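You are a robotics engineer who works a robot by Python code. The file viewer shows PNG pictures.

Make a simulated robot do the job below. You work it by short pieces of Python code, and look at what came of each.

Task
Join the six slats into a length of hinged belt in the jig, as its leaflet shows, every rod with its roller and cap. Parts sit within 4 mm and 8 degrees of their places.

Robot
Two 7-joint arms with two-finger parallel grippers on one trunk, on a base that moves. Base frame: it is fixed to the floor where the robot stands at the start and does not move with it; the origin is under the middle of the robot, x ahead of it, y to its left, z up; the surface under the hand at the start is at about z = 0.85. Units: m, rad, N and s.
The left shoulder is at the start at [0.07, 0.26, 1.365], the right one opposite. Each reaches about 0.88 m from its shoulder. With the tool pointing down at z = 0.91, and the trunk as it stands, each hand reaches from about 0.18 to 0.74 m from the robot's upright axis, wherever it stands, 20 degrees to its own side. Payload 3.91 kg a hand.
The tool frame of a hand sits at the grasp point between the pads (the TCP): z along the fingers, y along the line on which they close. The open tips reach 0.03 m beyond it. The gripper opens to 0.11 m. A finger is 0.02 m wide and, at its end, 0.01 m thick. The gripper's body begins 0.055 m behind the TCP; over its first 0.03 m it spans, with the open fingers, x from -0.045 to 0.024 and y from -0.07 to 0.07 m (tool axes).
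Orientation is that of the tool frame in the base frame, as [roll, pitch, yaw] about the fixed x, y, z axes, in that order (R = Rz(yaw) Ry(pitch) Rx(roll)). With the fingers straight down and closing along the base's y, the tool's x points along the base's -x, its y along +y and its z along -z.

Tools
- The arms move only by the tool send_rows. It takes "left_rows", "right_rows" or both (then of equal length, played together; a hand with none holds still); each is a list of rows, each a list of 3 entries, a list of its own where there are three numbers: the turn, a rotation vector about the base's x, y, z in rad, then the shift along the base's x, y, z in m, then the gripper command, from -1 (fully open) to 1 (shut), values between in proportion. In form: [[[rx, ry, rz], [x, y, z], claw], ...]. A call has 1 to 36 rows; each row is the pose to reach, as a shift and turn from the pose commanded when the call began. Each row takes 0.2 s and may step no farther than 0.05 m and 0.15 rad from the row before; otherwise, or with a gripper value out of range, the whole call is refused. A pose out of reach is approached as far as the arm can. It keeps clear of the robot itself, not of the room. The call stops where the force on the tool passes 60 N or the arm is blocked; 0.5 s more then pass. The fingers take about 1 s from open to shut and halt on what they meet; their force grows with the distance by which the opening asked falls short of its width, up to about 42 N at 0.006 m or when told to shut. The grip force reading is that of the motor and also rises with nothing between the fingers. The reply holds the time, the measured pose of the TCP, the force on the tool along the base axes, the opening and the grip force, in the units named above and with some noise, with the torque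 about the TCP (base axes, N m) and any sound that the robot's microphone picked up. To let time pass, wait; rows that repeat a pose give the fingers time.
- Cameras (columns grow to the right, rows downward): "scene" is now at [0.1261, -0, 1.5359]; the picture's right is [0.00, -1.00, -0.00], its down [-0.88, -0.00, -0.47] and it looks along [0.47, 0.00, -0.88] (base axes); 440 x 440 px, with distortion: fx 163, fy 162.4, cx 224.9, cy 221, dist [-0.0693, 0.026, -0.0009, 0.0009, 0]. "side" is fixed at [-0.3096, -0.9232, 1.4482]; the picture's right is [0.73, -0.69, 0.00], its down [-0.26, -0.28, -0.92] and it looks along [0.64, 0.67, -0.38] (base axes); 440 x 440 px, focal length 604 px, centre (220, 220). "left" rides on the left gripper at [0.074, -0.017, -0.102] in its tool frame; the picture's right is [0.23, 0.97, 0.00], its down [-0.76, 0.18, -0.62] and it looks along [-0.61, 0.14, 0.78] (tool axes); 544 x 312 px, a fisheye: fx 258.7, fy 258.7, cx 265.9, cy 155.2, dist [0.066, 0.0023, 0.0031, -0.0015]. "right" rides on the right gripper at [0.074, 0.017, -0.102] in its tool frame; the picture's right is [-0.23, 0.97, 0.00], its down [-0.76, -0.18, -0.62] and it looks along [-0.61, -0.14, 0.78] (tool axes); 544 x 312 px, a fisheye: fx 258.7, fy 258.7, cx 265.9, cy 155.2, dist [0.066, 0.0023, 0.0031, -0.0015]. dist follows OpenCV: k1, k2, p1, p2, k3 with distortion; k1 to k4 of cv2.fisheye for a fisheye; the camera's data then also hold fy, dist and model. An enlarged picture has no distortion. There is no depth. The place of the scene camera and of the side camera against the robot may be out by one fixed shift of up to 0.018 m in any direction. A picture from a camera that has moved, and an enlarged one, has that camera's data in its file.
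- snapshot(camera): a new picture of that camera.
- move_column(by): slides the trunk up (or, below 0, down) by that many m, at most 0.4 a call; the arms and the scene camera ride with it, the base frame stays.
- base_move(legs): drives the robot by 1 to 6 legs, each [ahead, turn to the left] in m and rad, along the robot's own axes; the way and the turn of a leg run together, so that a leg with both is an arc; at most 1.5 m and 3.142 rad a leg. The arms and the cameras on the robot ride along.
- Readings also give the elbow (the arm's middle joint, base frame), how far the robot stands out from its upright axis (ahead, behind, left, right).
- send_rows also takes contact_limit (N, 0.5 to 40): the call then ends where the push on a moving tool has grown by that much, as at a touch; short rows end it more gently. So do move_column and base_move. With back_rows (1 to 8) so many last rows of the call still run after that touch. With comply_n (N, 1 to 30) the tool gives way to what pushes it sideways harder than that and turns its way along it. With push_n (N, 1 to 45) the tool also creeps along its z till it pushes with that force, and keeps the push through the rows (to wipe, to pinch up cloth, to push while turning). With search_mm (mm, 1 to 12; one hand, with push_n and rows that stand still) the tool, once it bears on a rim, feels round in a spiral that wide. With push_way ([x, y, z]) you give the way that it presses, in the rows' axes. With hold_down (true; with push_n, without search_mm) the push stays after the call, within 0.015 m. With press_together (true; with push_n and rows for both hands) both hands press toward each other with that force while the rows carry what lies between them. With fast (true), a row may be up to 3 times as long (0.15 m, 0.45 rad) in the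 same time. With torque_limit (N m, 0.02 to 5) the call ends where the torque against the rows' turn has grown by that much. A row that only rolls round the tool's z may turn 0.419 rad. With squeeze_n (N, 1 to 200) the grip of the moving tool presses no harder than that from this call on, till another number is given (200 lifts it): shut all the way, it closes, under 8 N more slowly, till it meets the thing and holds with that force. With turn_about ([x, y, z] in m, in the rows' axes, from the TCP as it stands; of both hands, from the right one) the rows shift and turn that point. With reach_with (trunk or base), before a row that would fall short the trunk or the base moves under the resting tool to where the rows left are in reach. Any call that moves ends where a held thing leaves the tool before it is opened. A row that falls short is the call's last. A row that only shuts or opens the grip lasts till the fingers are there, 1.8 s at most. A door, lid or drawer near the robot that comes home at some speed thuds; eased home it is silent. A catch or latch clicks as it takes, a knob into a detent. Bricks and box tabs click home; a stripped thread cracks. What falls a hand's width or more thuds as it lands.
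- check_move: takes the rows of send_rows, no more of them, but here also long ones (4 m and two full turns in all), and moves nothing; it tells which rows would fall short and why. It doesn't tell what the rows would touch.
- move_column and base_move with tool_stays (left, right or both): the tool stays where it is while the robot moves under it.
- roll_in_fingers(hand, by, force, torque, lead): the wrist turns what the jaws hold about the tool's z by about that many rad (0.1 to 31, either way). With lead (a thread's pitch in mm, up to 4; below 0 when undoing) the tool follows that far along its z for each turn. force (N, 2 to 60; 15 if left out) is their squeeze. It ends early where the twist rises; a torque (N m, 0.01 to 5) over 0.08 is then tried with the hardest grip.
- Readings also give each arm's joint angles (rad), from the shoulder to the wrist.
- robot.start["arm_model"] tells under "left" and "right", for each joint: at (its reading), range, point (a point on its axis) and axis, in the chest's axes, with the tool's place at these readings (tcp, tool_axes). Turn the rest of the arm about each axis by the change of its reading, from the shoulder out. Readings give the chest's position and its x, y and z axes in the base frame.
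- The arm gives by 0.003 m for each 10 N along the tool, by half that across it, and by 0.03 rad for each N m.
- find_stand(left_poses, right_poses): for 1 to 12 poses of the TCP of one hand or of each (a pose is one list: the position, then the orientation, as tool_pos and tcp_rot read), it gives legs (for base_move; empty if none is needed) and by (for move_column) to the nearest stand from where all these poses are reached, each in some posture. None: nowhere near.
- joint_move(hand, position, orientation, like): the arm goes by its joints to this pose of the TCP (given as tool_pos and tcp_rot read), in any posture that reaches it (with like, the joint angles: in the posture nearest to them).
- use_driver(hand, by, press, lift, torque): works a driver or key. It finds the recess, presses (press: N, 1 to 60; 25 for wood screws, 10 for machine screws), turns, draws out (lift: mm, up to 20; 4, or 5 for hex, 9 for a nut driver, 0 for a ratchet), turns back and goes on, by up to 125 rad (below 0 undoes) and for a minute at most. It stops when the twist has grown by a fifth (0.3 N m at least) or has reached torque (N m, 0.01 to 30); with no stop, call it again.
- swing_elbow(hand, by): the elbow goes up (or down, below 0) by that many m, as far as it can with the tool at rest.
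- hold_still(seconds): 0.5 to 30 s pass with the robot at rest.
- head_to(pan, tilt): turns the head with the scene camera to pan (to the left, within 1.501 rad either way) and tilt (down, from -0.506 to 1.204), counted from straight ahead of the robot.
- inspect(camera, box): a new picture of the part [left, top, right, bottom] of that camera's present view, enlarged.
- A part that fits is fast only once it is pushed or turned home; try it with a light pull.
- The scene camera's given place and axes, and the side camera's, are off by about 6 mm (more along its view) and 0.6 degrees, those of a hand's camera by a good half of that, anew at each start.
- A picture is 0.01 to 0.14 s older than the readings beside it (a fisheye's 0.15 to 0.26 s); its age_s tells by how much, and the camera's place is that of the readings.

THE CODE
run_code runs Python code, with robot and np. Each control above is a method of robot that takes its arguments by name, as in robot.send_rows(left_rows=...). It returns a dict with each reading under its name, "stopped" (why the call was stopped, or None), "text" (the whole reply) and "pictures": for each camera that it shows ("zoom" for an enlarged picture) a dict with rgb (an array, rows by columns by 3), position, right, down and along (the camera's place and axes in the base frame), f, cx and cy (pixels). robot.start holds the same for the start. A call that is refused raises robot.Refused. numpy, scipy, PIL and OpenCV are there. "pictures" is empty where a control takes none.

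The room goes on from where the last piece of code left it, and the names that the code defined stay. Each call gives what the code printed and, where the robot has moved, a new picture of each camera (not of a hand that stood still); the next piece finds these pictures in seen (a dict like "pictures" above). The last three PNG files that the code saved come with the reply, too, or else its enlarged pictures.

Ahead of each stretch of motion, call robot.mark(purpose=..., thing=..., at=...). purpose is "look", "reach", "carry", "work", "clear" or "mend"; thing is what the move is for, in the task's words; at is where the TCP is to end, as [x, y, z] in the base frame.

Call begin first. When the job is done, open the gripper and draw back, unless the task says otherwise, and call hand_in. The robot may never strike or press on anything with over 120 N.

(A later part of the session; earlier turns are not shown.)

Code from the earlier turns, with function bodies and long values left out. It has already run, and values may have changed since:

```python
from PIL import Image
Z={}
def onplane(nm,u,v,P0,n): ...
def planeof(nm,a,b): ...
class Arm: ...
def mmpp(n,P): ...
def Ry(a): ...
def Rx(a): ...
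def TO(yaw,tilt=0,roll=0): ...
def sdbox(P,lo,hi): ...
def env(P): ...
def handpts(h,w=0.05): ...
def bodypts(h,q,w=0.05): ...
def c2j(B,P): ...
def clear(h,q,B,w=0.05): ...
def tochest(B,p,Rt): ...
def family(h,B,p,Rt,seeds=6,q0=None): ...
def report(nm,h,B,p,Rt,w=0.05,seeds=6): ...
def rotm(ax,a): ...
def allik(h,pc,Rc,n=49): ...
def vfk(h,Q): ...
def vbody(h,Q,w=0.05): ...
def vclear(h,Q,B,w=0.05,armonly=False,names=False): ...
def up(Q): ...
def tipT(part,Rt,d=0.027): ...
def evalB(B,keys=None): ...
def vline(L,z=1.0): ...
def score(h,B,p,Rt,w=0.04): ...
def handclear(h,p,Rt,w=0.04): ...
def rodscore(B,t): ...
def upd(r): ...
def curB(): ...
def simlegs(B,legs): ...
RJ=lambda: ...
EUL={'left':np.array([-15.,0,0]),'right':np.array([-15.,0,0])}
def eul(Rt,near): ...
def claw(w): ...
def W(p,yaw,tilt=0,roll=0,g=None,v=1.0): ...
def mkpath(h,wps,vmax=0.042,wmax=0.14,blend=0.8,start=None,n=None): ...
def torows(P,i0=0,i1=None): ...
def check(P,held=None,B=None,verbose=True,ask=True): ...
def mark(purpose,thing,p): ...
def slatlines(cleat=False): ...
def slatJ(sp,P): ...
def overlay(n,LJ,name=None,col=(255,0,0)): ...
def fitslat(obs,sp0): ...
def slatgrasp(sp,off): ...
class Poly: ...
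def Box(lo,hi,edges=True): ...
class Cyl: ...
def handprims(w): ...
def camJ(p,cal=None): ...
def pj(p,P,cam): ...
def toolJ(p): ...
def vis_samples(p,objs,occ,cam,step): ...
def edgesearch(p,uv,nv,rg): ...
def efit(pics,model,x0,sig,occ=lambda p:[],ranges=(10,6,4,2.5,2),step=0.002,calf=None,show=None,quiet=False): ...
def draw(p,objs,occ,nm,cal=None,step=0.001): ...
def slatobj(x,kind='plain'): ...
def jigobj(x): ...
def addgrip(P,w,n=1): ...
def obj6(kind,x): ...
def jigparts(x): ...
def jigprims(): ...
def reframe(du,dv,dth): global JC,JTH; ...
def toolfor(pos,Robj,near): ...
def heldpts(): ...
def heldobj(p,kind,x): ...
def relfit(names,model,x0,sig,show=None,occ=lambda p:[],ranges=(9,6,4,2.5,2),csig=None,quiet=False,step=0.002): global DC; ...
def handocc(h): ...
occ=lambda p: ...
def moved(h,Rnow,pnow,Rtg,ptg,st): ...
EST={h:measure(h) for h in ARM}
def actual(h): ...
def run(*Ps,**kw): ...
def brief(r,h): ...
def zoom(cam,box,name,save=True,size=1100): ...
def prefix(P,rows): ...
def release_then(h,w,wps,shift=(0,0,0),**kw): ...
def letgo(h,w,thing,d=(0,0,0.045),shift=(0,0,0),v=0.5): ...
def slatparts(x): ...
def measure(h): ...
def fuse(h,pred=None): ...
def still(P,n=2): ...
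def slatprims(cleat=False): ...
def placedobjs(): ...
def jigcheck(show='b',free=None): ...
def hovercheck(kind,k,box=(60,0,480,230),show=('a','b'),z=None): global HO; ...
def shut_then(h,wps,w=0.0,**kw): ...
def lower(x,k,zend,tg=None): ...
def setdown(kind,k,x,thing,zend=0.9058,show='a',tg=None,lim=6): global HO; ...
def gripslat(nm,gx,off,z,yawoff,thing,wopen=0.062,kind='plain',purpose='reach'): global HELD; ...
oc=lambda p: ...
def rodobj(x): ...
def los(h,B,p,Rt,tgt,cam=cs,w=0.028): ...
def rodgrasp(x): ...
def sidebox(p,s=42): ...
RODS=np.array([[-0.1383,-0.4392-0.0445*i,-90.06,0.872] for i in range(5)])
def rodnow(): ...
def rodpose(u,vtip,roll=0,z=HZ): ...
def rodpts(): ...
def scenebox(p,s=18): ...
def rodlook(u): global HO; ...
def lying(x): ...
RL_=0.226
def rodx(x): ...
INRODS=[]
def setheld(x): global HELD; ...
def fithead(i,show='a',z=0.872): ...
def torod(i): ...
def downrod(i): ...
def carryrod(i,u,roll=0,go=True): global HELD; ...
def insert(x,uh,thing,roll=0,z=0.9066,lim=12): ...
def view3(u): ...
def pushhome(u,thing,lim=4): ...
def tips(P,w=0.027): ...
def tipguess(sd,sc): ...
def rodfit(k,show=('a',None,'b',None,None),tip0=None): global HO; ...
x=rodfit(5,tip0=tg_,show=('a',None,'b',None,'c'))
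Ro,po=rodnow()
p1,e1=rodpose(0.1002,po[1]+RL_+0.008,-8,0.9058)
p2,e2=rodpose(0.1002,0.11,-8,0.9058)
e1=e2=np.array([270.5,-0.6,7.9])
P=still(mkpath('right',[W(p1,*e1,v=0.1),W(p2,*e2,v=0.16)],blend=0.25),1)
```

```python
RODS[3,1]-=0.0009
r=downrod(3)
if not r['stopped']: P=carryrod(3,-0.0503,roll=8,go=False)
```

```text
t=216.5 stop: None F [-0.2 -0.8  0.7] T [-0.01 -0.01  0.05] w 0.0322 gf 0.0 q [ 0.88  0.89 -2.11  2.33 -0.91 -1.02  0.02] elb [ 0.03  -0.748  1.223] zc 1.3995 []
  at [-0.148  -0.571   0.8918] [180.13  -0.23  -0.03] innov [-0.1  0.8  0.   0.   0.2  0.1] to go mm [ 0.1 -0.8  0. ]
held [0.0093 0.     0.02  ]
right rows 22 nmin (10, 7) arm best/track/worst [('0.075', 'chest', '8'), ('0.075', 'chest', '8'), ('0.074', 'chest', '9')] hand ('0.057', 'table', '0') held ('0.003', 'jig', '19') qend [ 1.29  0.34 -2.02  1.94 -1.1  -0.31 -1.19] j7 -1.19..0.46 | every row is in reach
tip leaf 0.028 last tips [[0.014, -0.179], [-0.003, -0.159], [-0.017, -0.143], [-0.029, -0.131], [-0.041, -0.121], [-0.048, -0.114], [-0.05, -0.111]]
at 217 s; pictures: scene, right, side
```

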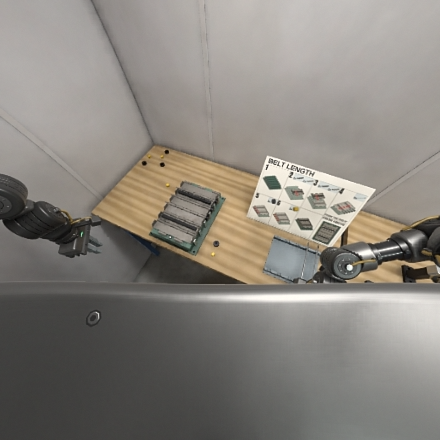

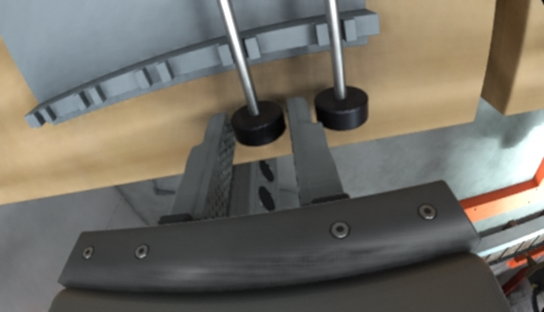

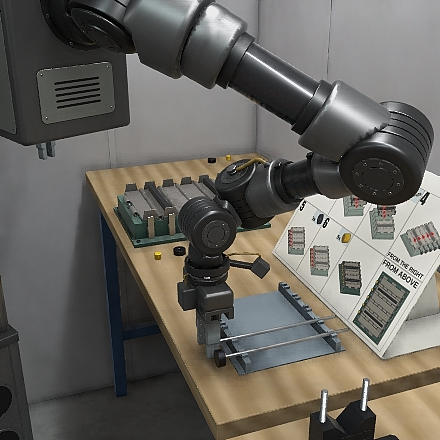

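```python
mark('carry','rod 4',P['Y'][-1,:3]); r=run(P)
if not r['stopped']: x=rodfit(2)
```

```text
t=221.3 stop: None F [ 0.6 -0.8 -1.3] T [-0.05  0.01 -0.01] w 0.0266 gf 41.7 q [ 1.28  0.34 -2.02  1.94 -1.1  -0.31 -1.19] elb [ 0.104 -0.528  1.282] zc 1.3992 []
  at [-0.0483 -0.3472  0.9249] [269.51  -0.34  -8.  ] innov [-0.7 -1.  -1.5 -0.1 -0.  -0.2] to go mm [0.7 1.  1.5]
pred [-0.0501 -0.112   0.9048 -0.2197 -0.0752]
rel [-0.0479 -0.1129  0.903  -0.6486 -0.7856 -0.0748  0.0002 -0.0258  0.0004] dcam {'right': [0.4, 0.6, -0.3, 0.2, 1.9, -2.4], 'scene': [-0.5, -0.4, 1.5, -0.3, 0.4, -0.4], 'side': [-0.4, 0.2, 0.0, 0.1, 0.3, 0.1]}
head [-0.0505 -0.3388  0.9061] pred [-0.0509 -0.338   0.9051] bore u -0.04982357342088898 -0.05076590347538815
at 221 s; pictures: scene, right, side, a.png, b.png
```

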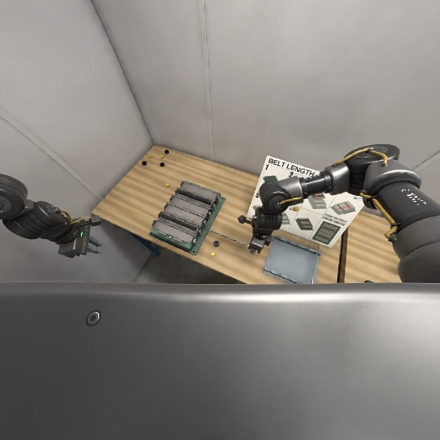

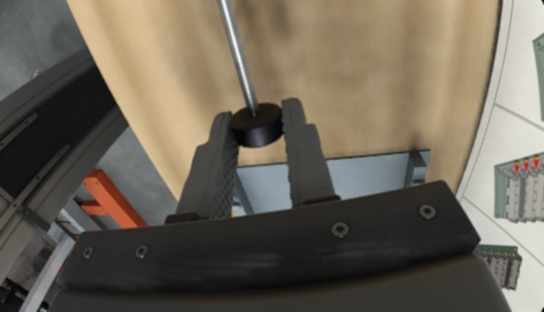

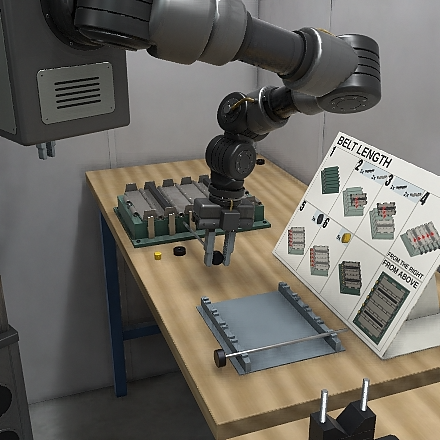

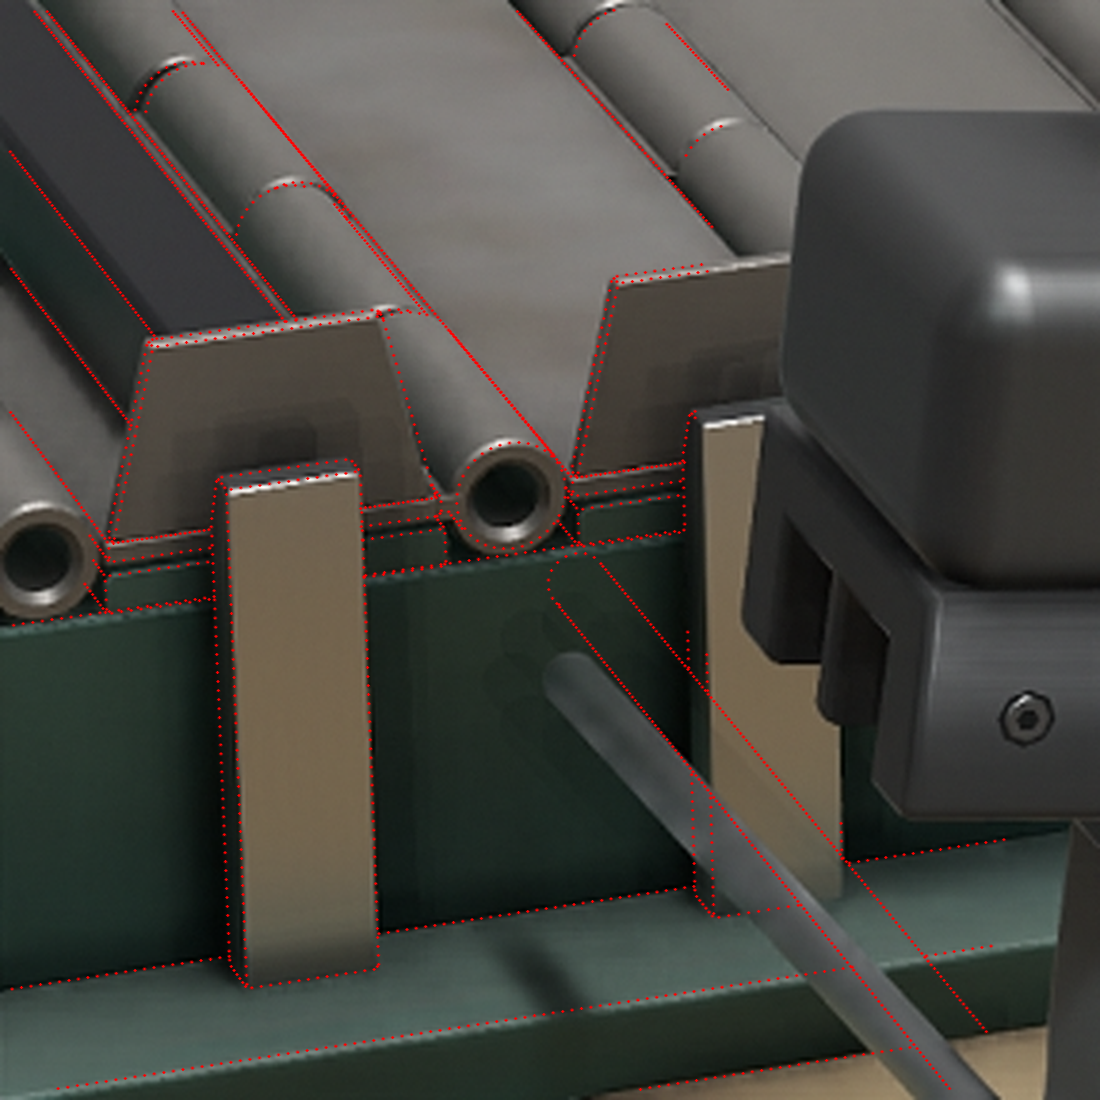

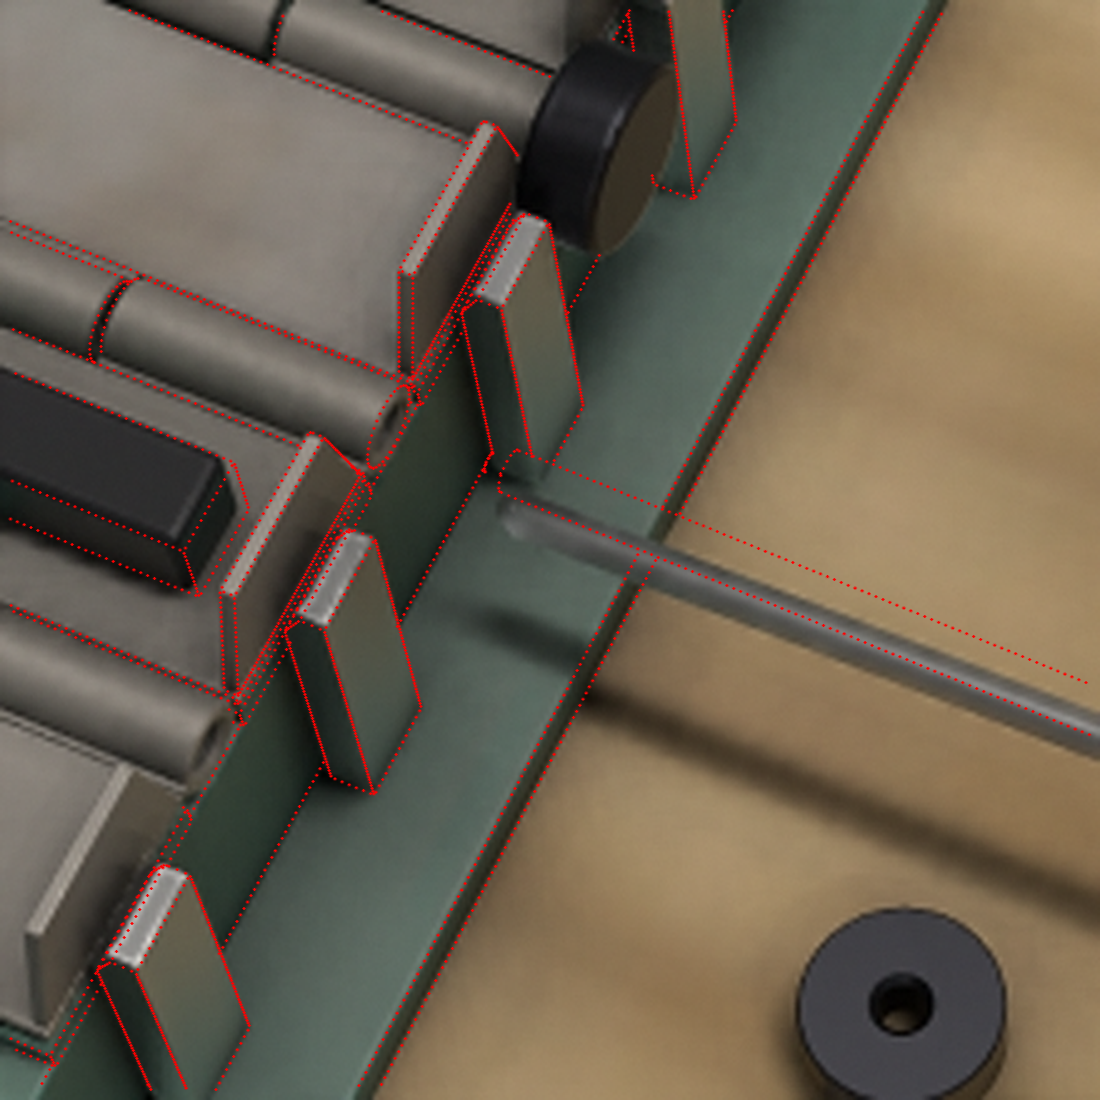

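```python
tg_=tipguess((573,682),(503,512)); x=rodfit(2,tip0=tg_,show=('a',None,'b',None,'c'))
```

```text
tip [-0.0495 -0.1149  0.893 ] [-2.1  0.8  1.5 -2.5]
pred [-0.0495 -0.1149  0.893  -0.3807 -3.1054]
rel [-0.049  -0.1131  0.8923 -0.3553 -3.4347 -0.075   0.0001 -0.0258  0.0003] dcam {'right': [0.9, 0.2, 0.8, -0.6, 0.1, 0.8], 'scene': [-0.2, 0.2, -0.1, 0.1, 0.5, 0.0], 'side': [0.1, 0.1, -0.1, -0.0, -0.1, -0.1]}
head [-0.0504 -0.3387  0.9058] pred [-0.0509 -0.338   0.9051] bore u -0.05000255328449262 -0.05084922621531599
at 221 s; pictures: a.png, b.png, c.png
```

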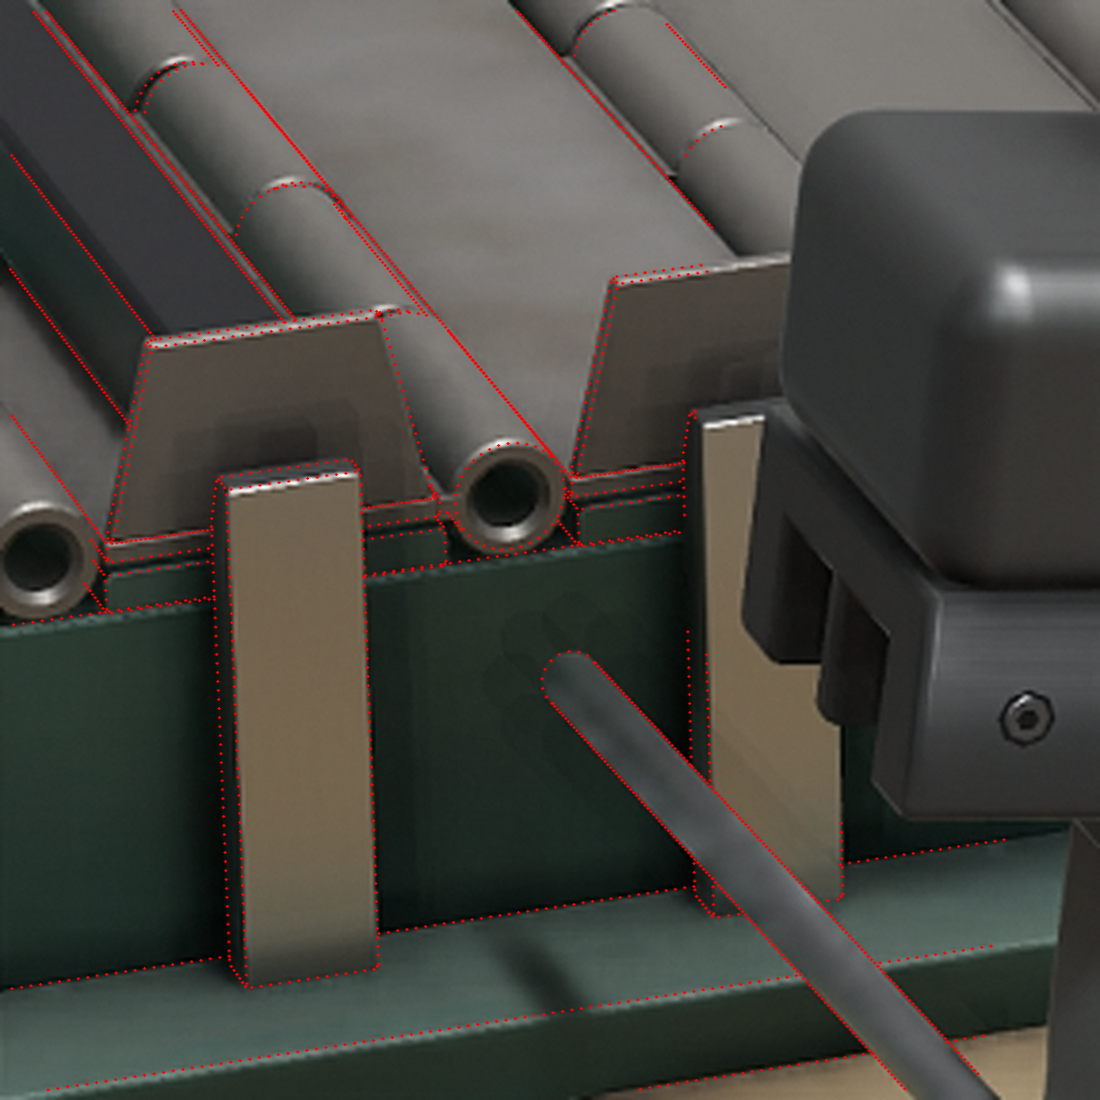

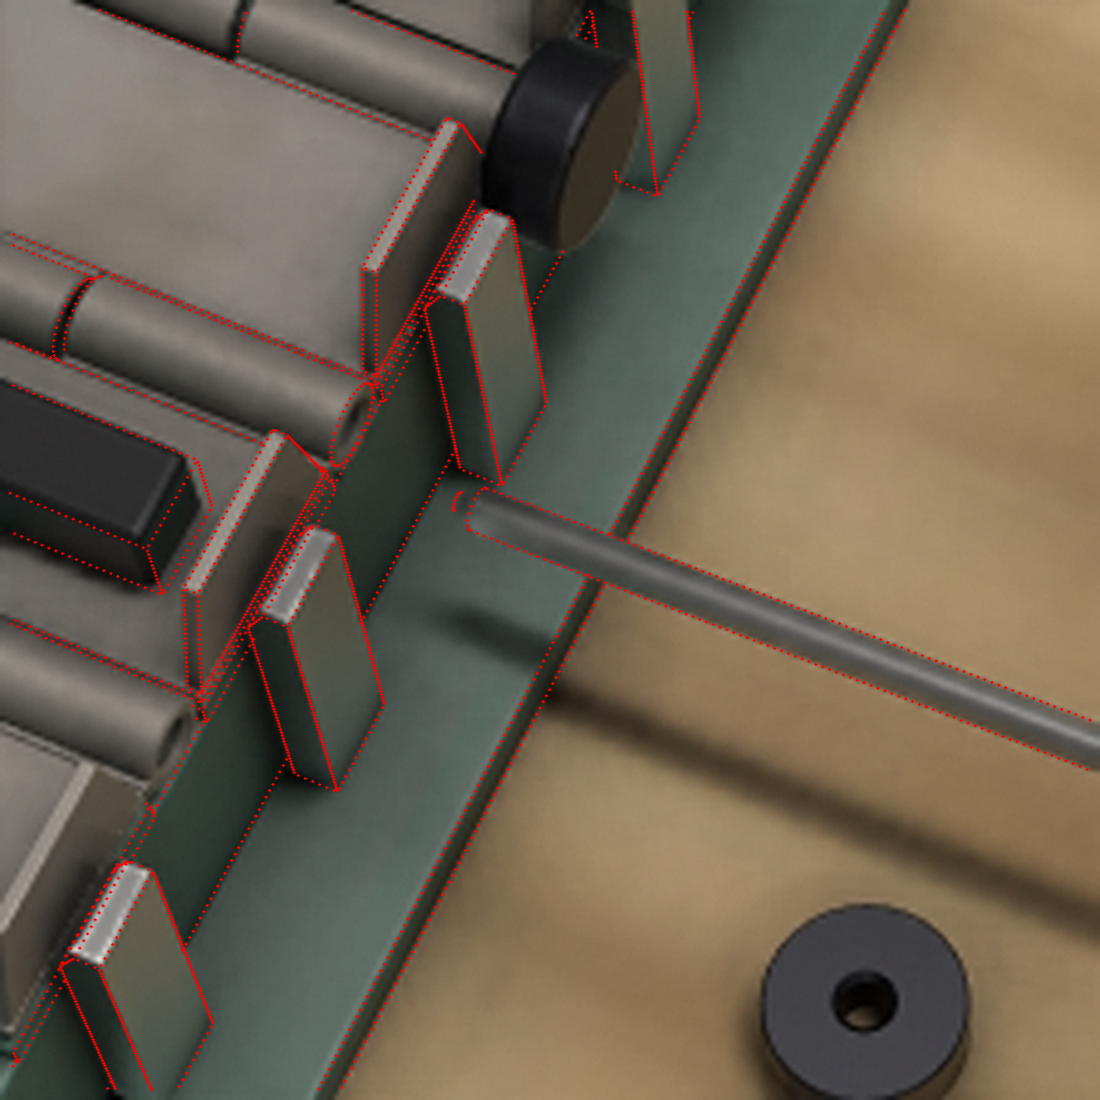

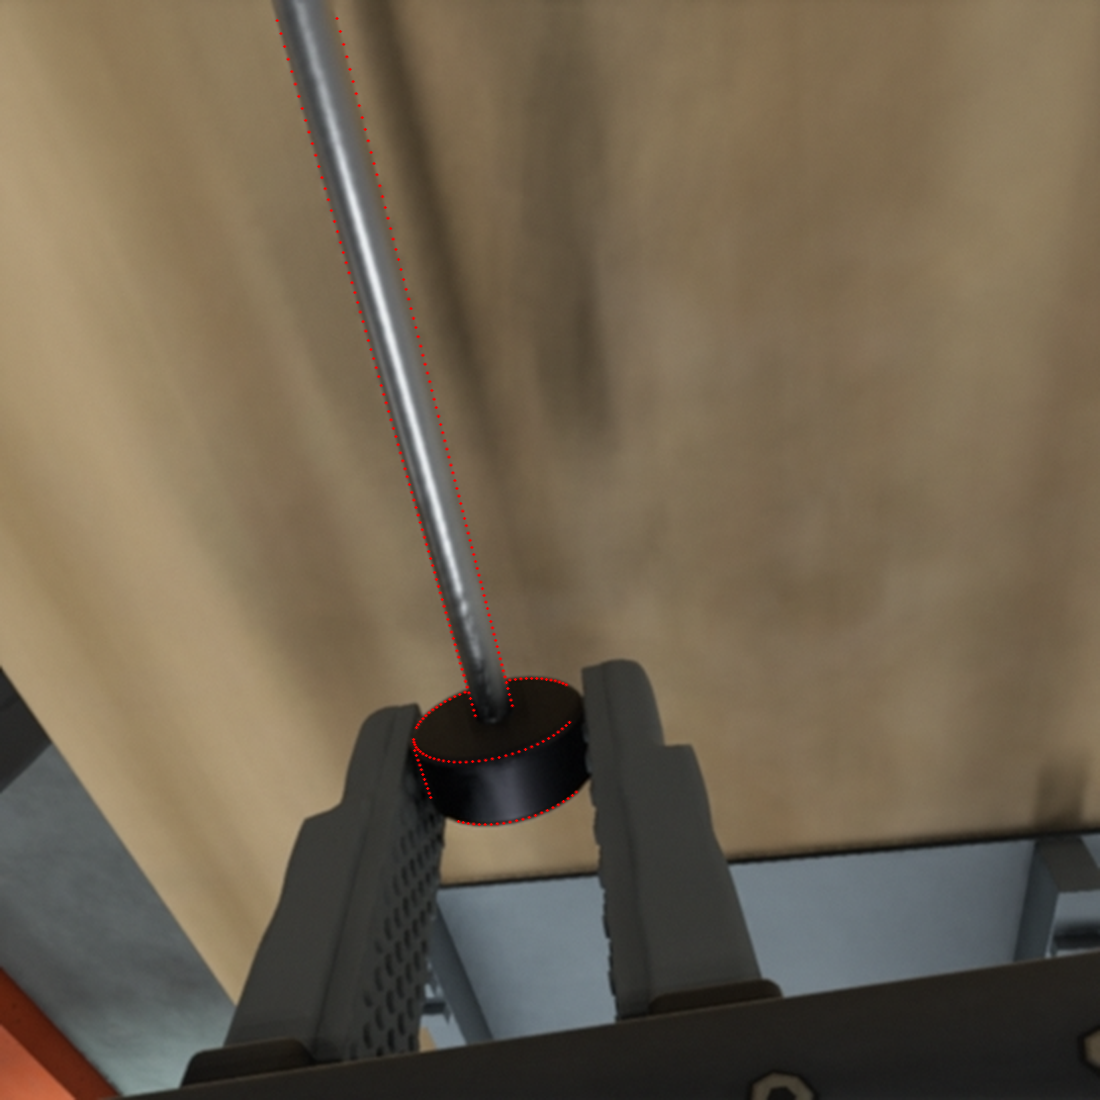

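```python
setheld(x); p1,e1=rodpose(-0.0503,-0.1065,8,0.9068); print(p1,e1)
P=still(mkpath('right',[W(p1,*e1,v=0.12)],blend=0.3),1); mark('carry','rod 4',p1); r=run(P)
x=rodfit(2)
```

```text
held [0.0087 0.0005 0.0191] [0.9985 0.0053 0.0537]
[-0.0482 -0.3422  0.9253] [269.8707   3.0909  -7.9954]
 t=222.4 stop: None F [-0.1 -0.6 -0.5] T [-0.08  0.   -0.01] w 0.0266 gf 41.6 q [ 1.27  0.37 -2.    1.96 -1.05 -0.35 -1.24] elb [ 0.104 -0.54   1.278] zc 1.3992 []
  at [-0.047  -0.3406  0.9268] [269.86   3.09  -8.11] innov [ 1.2  1.6  1.5  0.   0.1 -0. ] to go mm [-1.2 -1.6 -1.5]
pred [-0.0491 -0.1049  0.9083 -0.0056  0.0033]
rel [-0.0499 -0.1054  0.9079  0.0525  0.0911 -0.0749  0.0002 -0.0259  0.0003] dcam {'right': [0.5, 0.3, 1.2, -0.6, 0.3, 0.2], 'scene': [-0.4, -0.4, -0.3, -0.5, 0.4, -0.6], 'side': [-0.1, 0.2, 0.3, 0.1, 0.1, 0.1]}
head [-0.0497 -0.3314  0.9075] pred [-0.0491 -0.3309  0.9083] bore u -0.049893605709251394 -0.050860817823409996
at 222 s; pictures: scene, right, side, a.png, b.png
```

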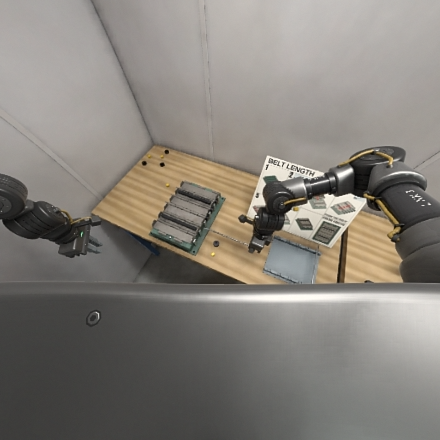

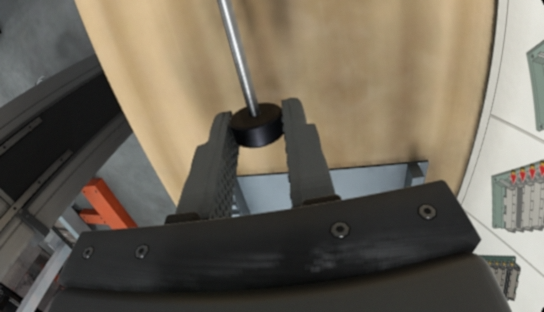

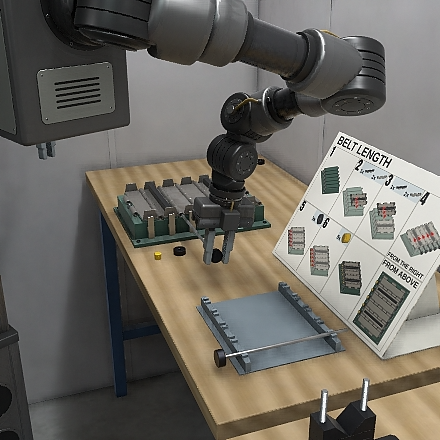

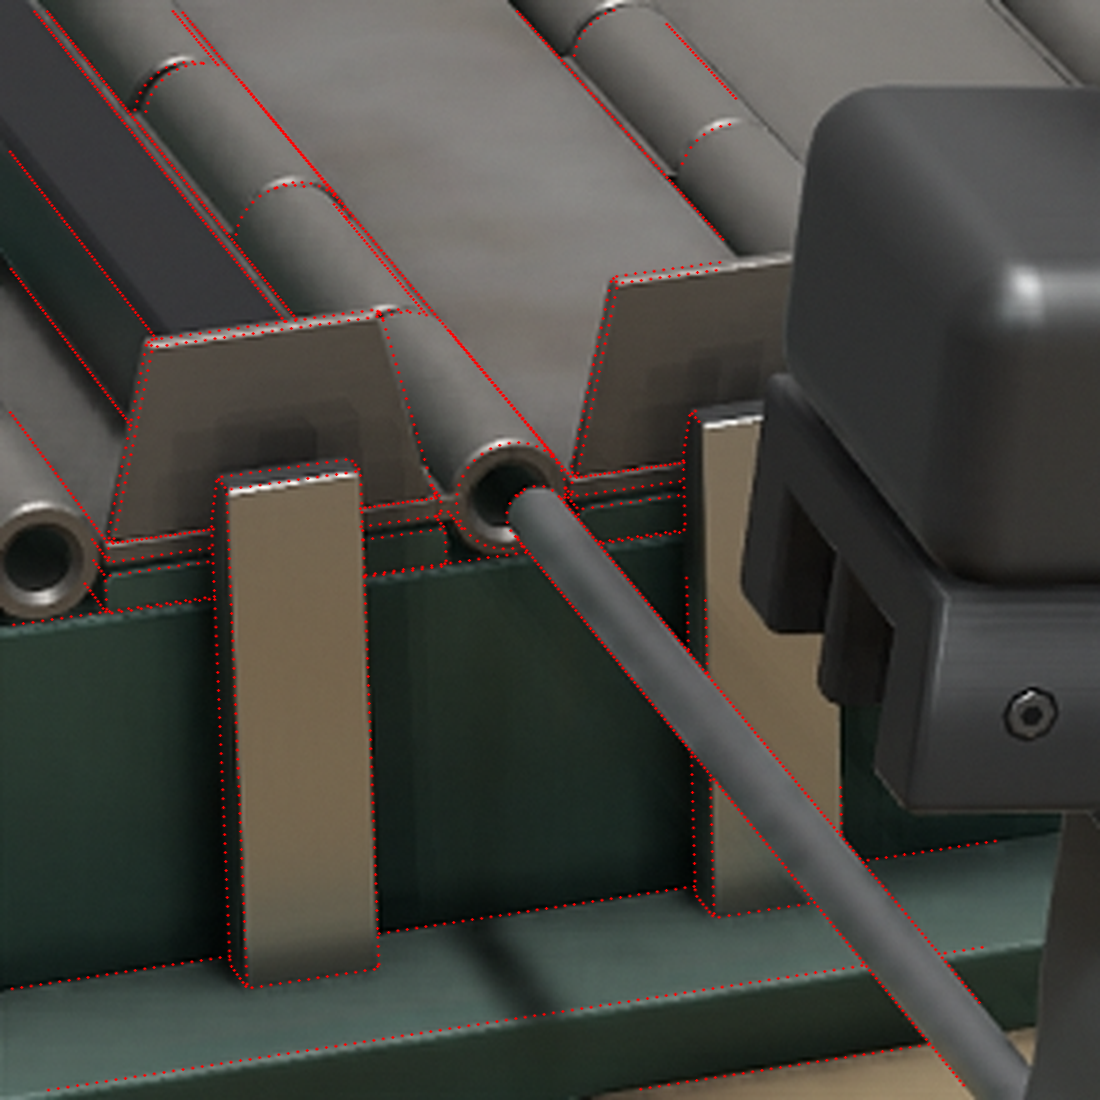

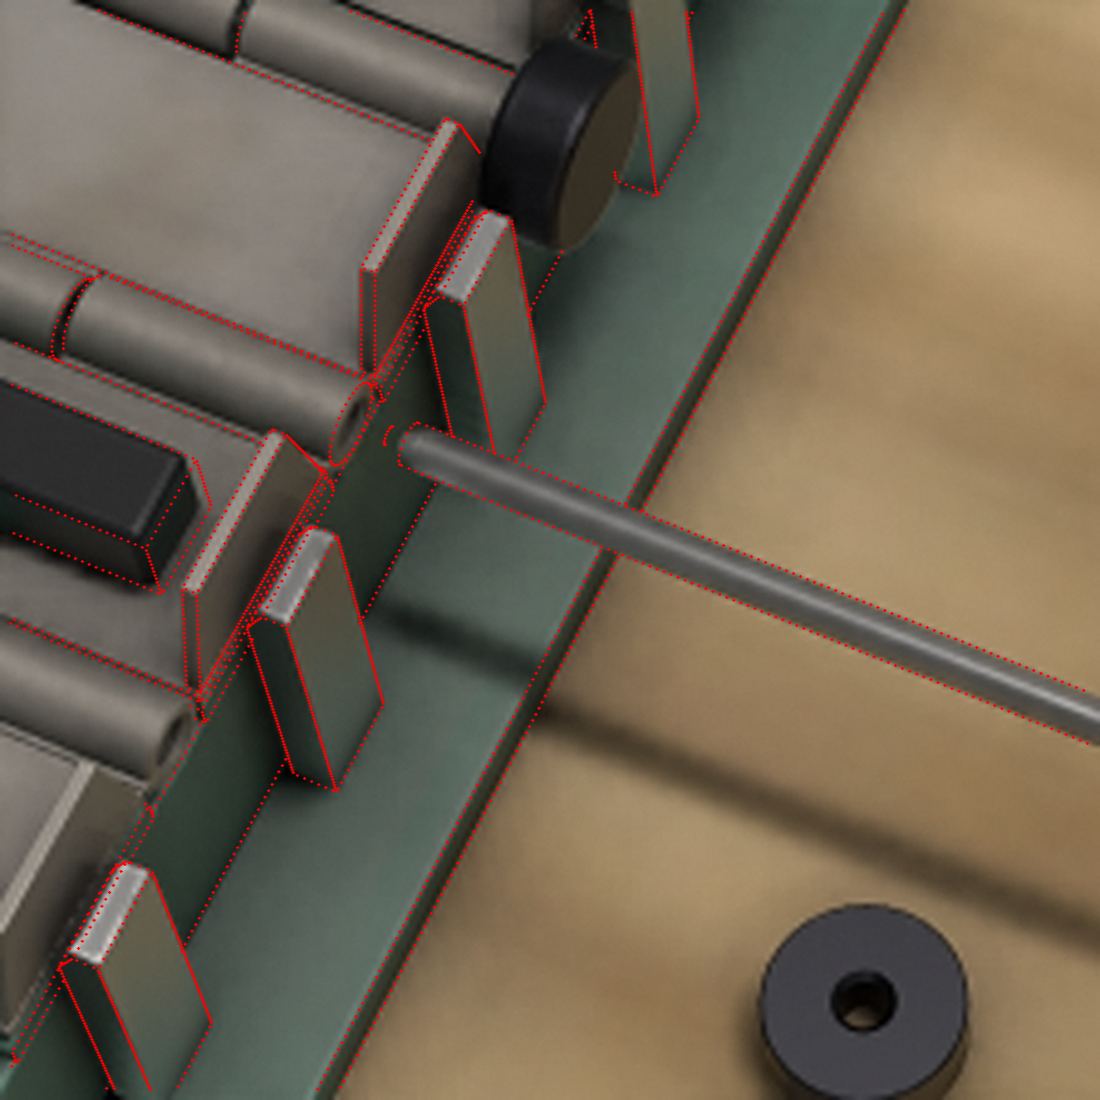

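```python
def insert(x,uh,thing,roll=0,z=0.9066,lim=14,v1=-0.1055):
    setheld(x); p1,e1=rodpose(uh,v1,roll,z); p2,e2=rodpose(uh,0.11,roll,z); p2[1]=-0.1220-max(0,0.03*np.radians(e2[1])); print(p1,e1,p2)
    P=still(mkpath('right',[W(p1,*e1,v=0.06),W(p2,*e2,v=0.17)],blend=0.25),1); print(len(P['Y'])); mark('work',thing,p2); return run(P,contact_limit=lim)
r=insert(x,-0.0501,'rod 4',roll=8,z=0.9069,v1=-0.101); view3(-0.04)
```

```text
held [0.0082 0.     0.02  ] [0.9986 0.004  0.0523]
[-0.0474 -0.3362  0.9262] [269.8122   3.0032  -7.9988] [-0.0474 -0.1236  0.9262]
34
 t=231.8 stop: None F [ 1.6 -0.5 -3.6] T [-0.06 -0.03 -0.16] w 0.0264 gf 41.7 q [ 1.28 -0.16 -1.94  1.25 -1.08 -0.06 -1.32] elb [ 0.034 -0.352  1.284] zc 1.3996 []
  at [-0.048  -0.1251  0.9258] [269.92   3.27  -7.77] innov [-0.6 -1.6 -0.4  0.3 -0.2  0.1] to go mm [0.6 1.6 0.4]
at 232 s; pictures: scene, right, side, b.png, c.png
```

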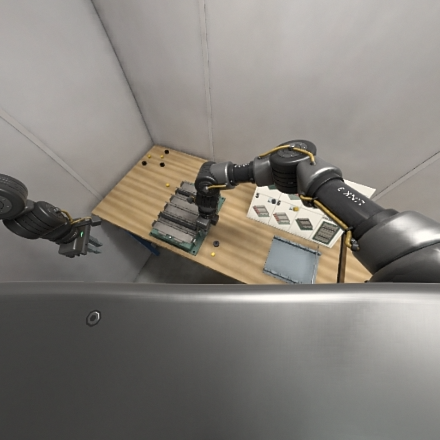

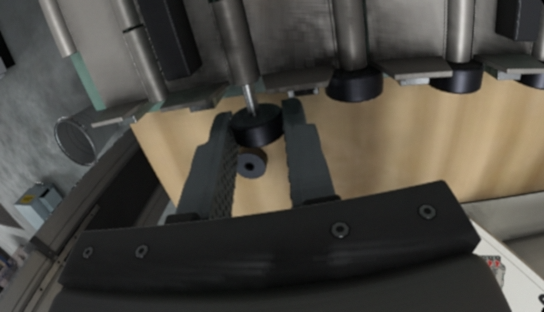

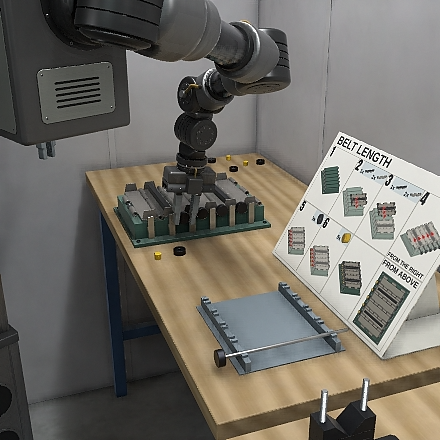

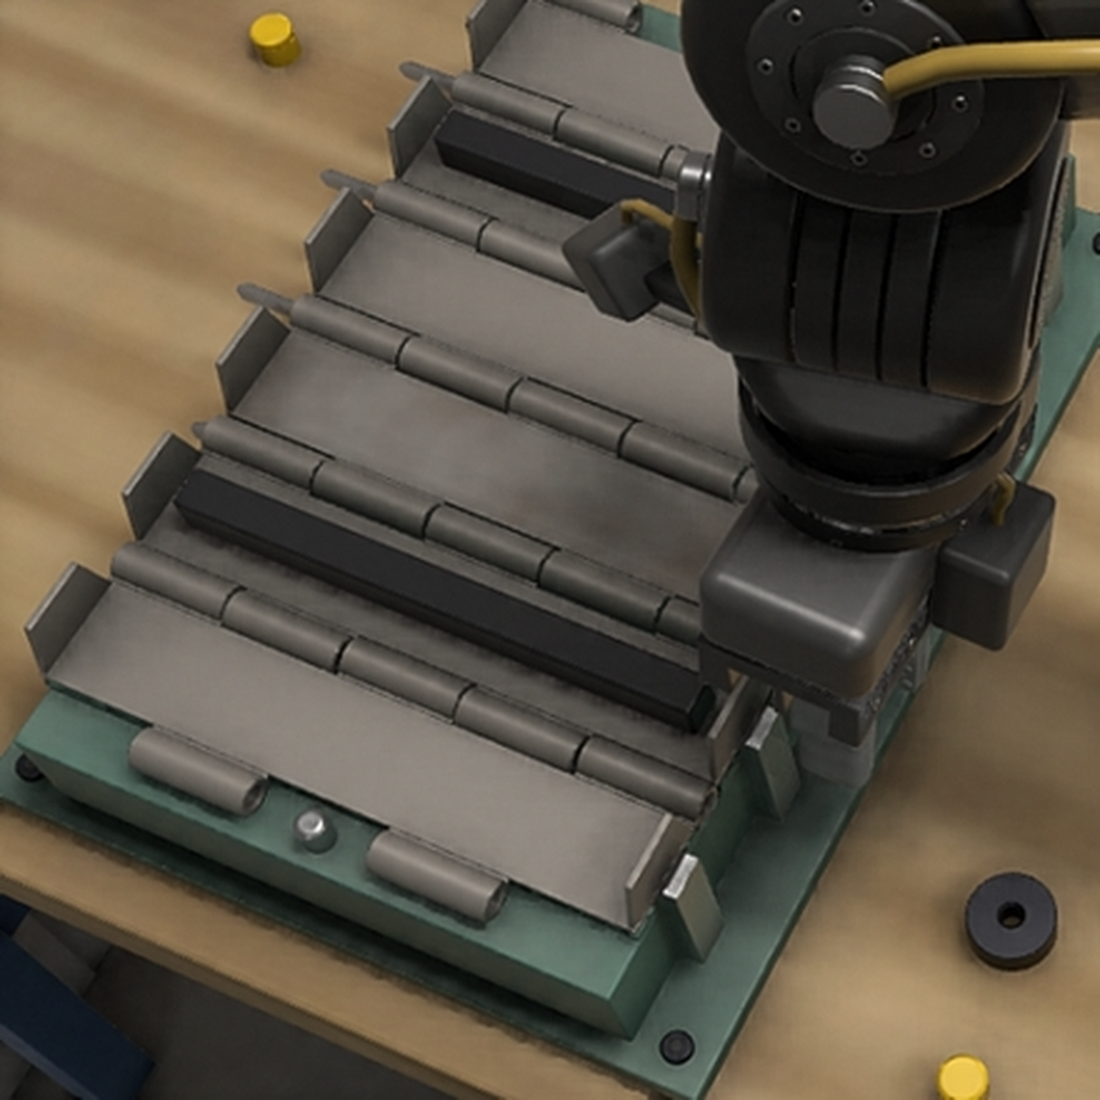

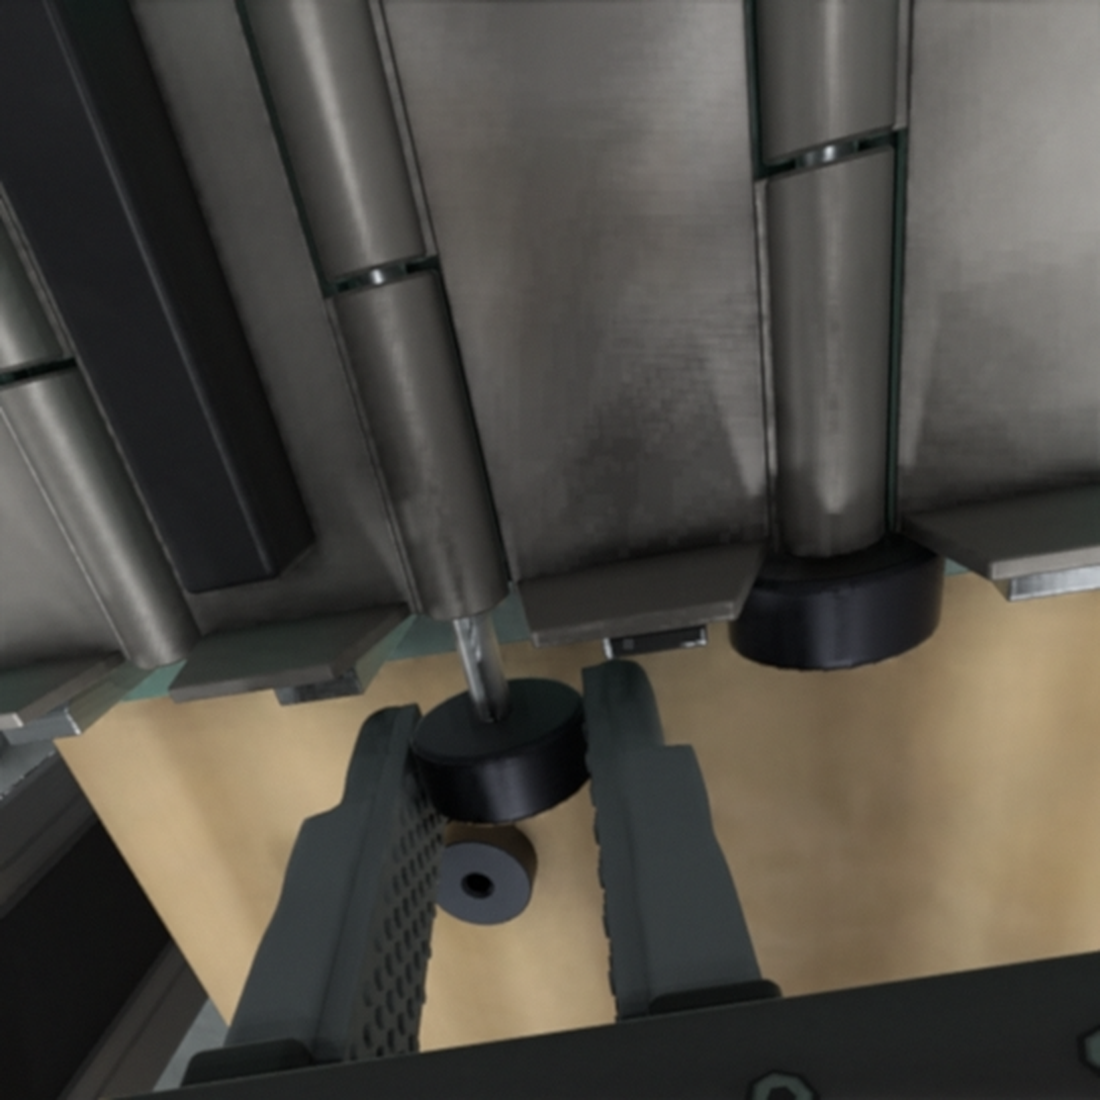

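```python
def pushhome(u,thing,lim=4):
    p0=EST['right'][0].copy(); e=EUL['right'].copy(); e[1]=0; Ro,po=rodnow()
    ax=np.array([p0[0],po[1]-0.0112-0.0103-0.0035,p0[2]]); 
    P=release_then('right',0.033,[W(ax,*e,v=0.25)],blend=0.2); addgrip(P,0.008); mark('work',thing,[p0[0],-0.121,p0[2]]); run(P)
    q=EST['right'][0].copy(); q[1]=-0.1172
    P=mkpath('right',[W(q,*e,v=0.08)],blend=0.2); return run(P,contact_limit=lim)
r=pushhome(-0.05,'rod 4')
zoom('right',[170,20,350,160],'h2',False); Image.fromarray(Z['h2']['rgb']).resize((1100,1100),Image.LANCZOS).save('c.png')
INRODS.append(obj6('rod',[-0.0503,-0.0998,0,0.9062,0,0]))
if EST['right'][0][1]>-0.1235: torod(4)
```

```text
t=233.9 stop: None F [-0.5 -0.6 -0.1] T [-0.01  0.01  0.01] w 0.0073 gf 0.2 q [ 1.28 -0.17 -1.95  1.25 -1.14 -0.03 -1.31] elb [ 0.033 -0.353  1.286] zc 1.3996 []
  at [-0.0488 -0.1396  0.9253] [269.97  -0.29  -8.11] innov [-0.8  1.2 -0.5 -0.3  0.3  0.1] to go mm [ 0.8 -1.2  0.5]
 t=236.2 stop: stopped in row 8 (right hand): the force on the tool changed by as much as was asked; the commanded pose now lies on the row's line, as far along as the tool got F [-0.1 -1.6 -0.6] T [-0.03  0.01  0.02] w 0.0072 gf 0.1 q [ 1.28 -0.22 -1.96  1.15 -1.13  0.   -1.34] elb [ 0.017 -0.333  1.285] zc 1.3997 []
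  at [-0.0493 -0.1205  0.9264] [269.97  -0.06  -7.6 ] innov [0. 0. 0. 0. 0. 0.] to go mm [ 0.5  3.3 -1.1]
right rows 20 nmin (11, 10) arm best/track/worst [('0.087', 'chest', '9'), ('0.087', 'chest', '9'), ('0.087', 'chest', '9')] hand ('0.04', 'jig', '0') held ('9', '', '0') qend [ 0.88  1.11 -2.07  2.44 -0.85 -1.01 -0.17] j7 -1.30..0.44 | every row is in reach
 t=240.3 stop: None F [-0.   0.5  0. ] T [-0.03 -0.    0.03] w 0.032 gf 0.2 q [ 0.89  1.12 -2.1   2.43 -0.82 -1.01 -0.2 ] elb [ 0.    -0.819  1.266] zc 1.3996 []
  at [-0.1476 -0.6184  0.9263] [180.08  -0.11  -0.09] innov [ 0.2 -2.2 -0.2  0.1  0.1  0.1] to go mm [-0.2  2.2  0.2]
fit [-0.1401 -0.6172] sd [0.0001 0.0001] n 133 rms 0.56
at 240 s; pictures: scene, right, side, c.png, a.png
```

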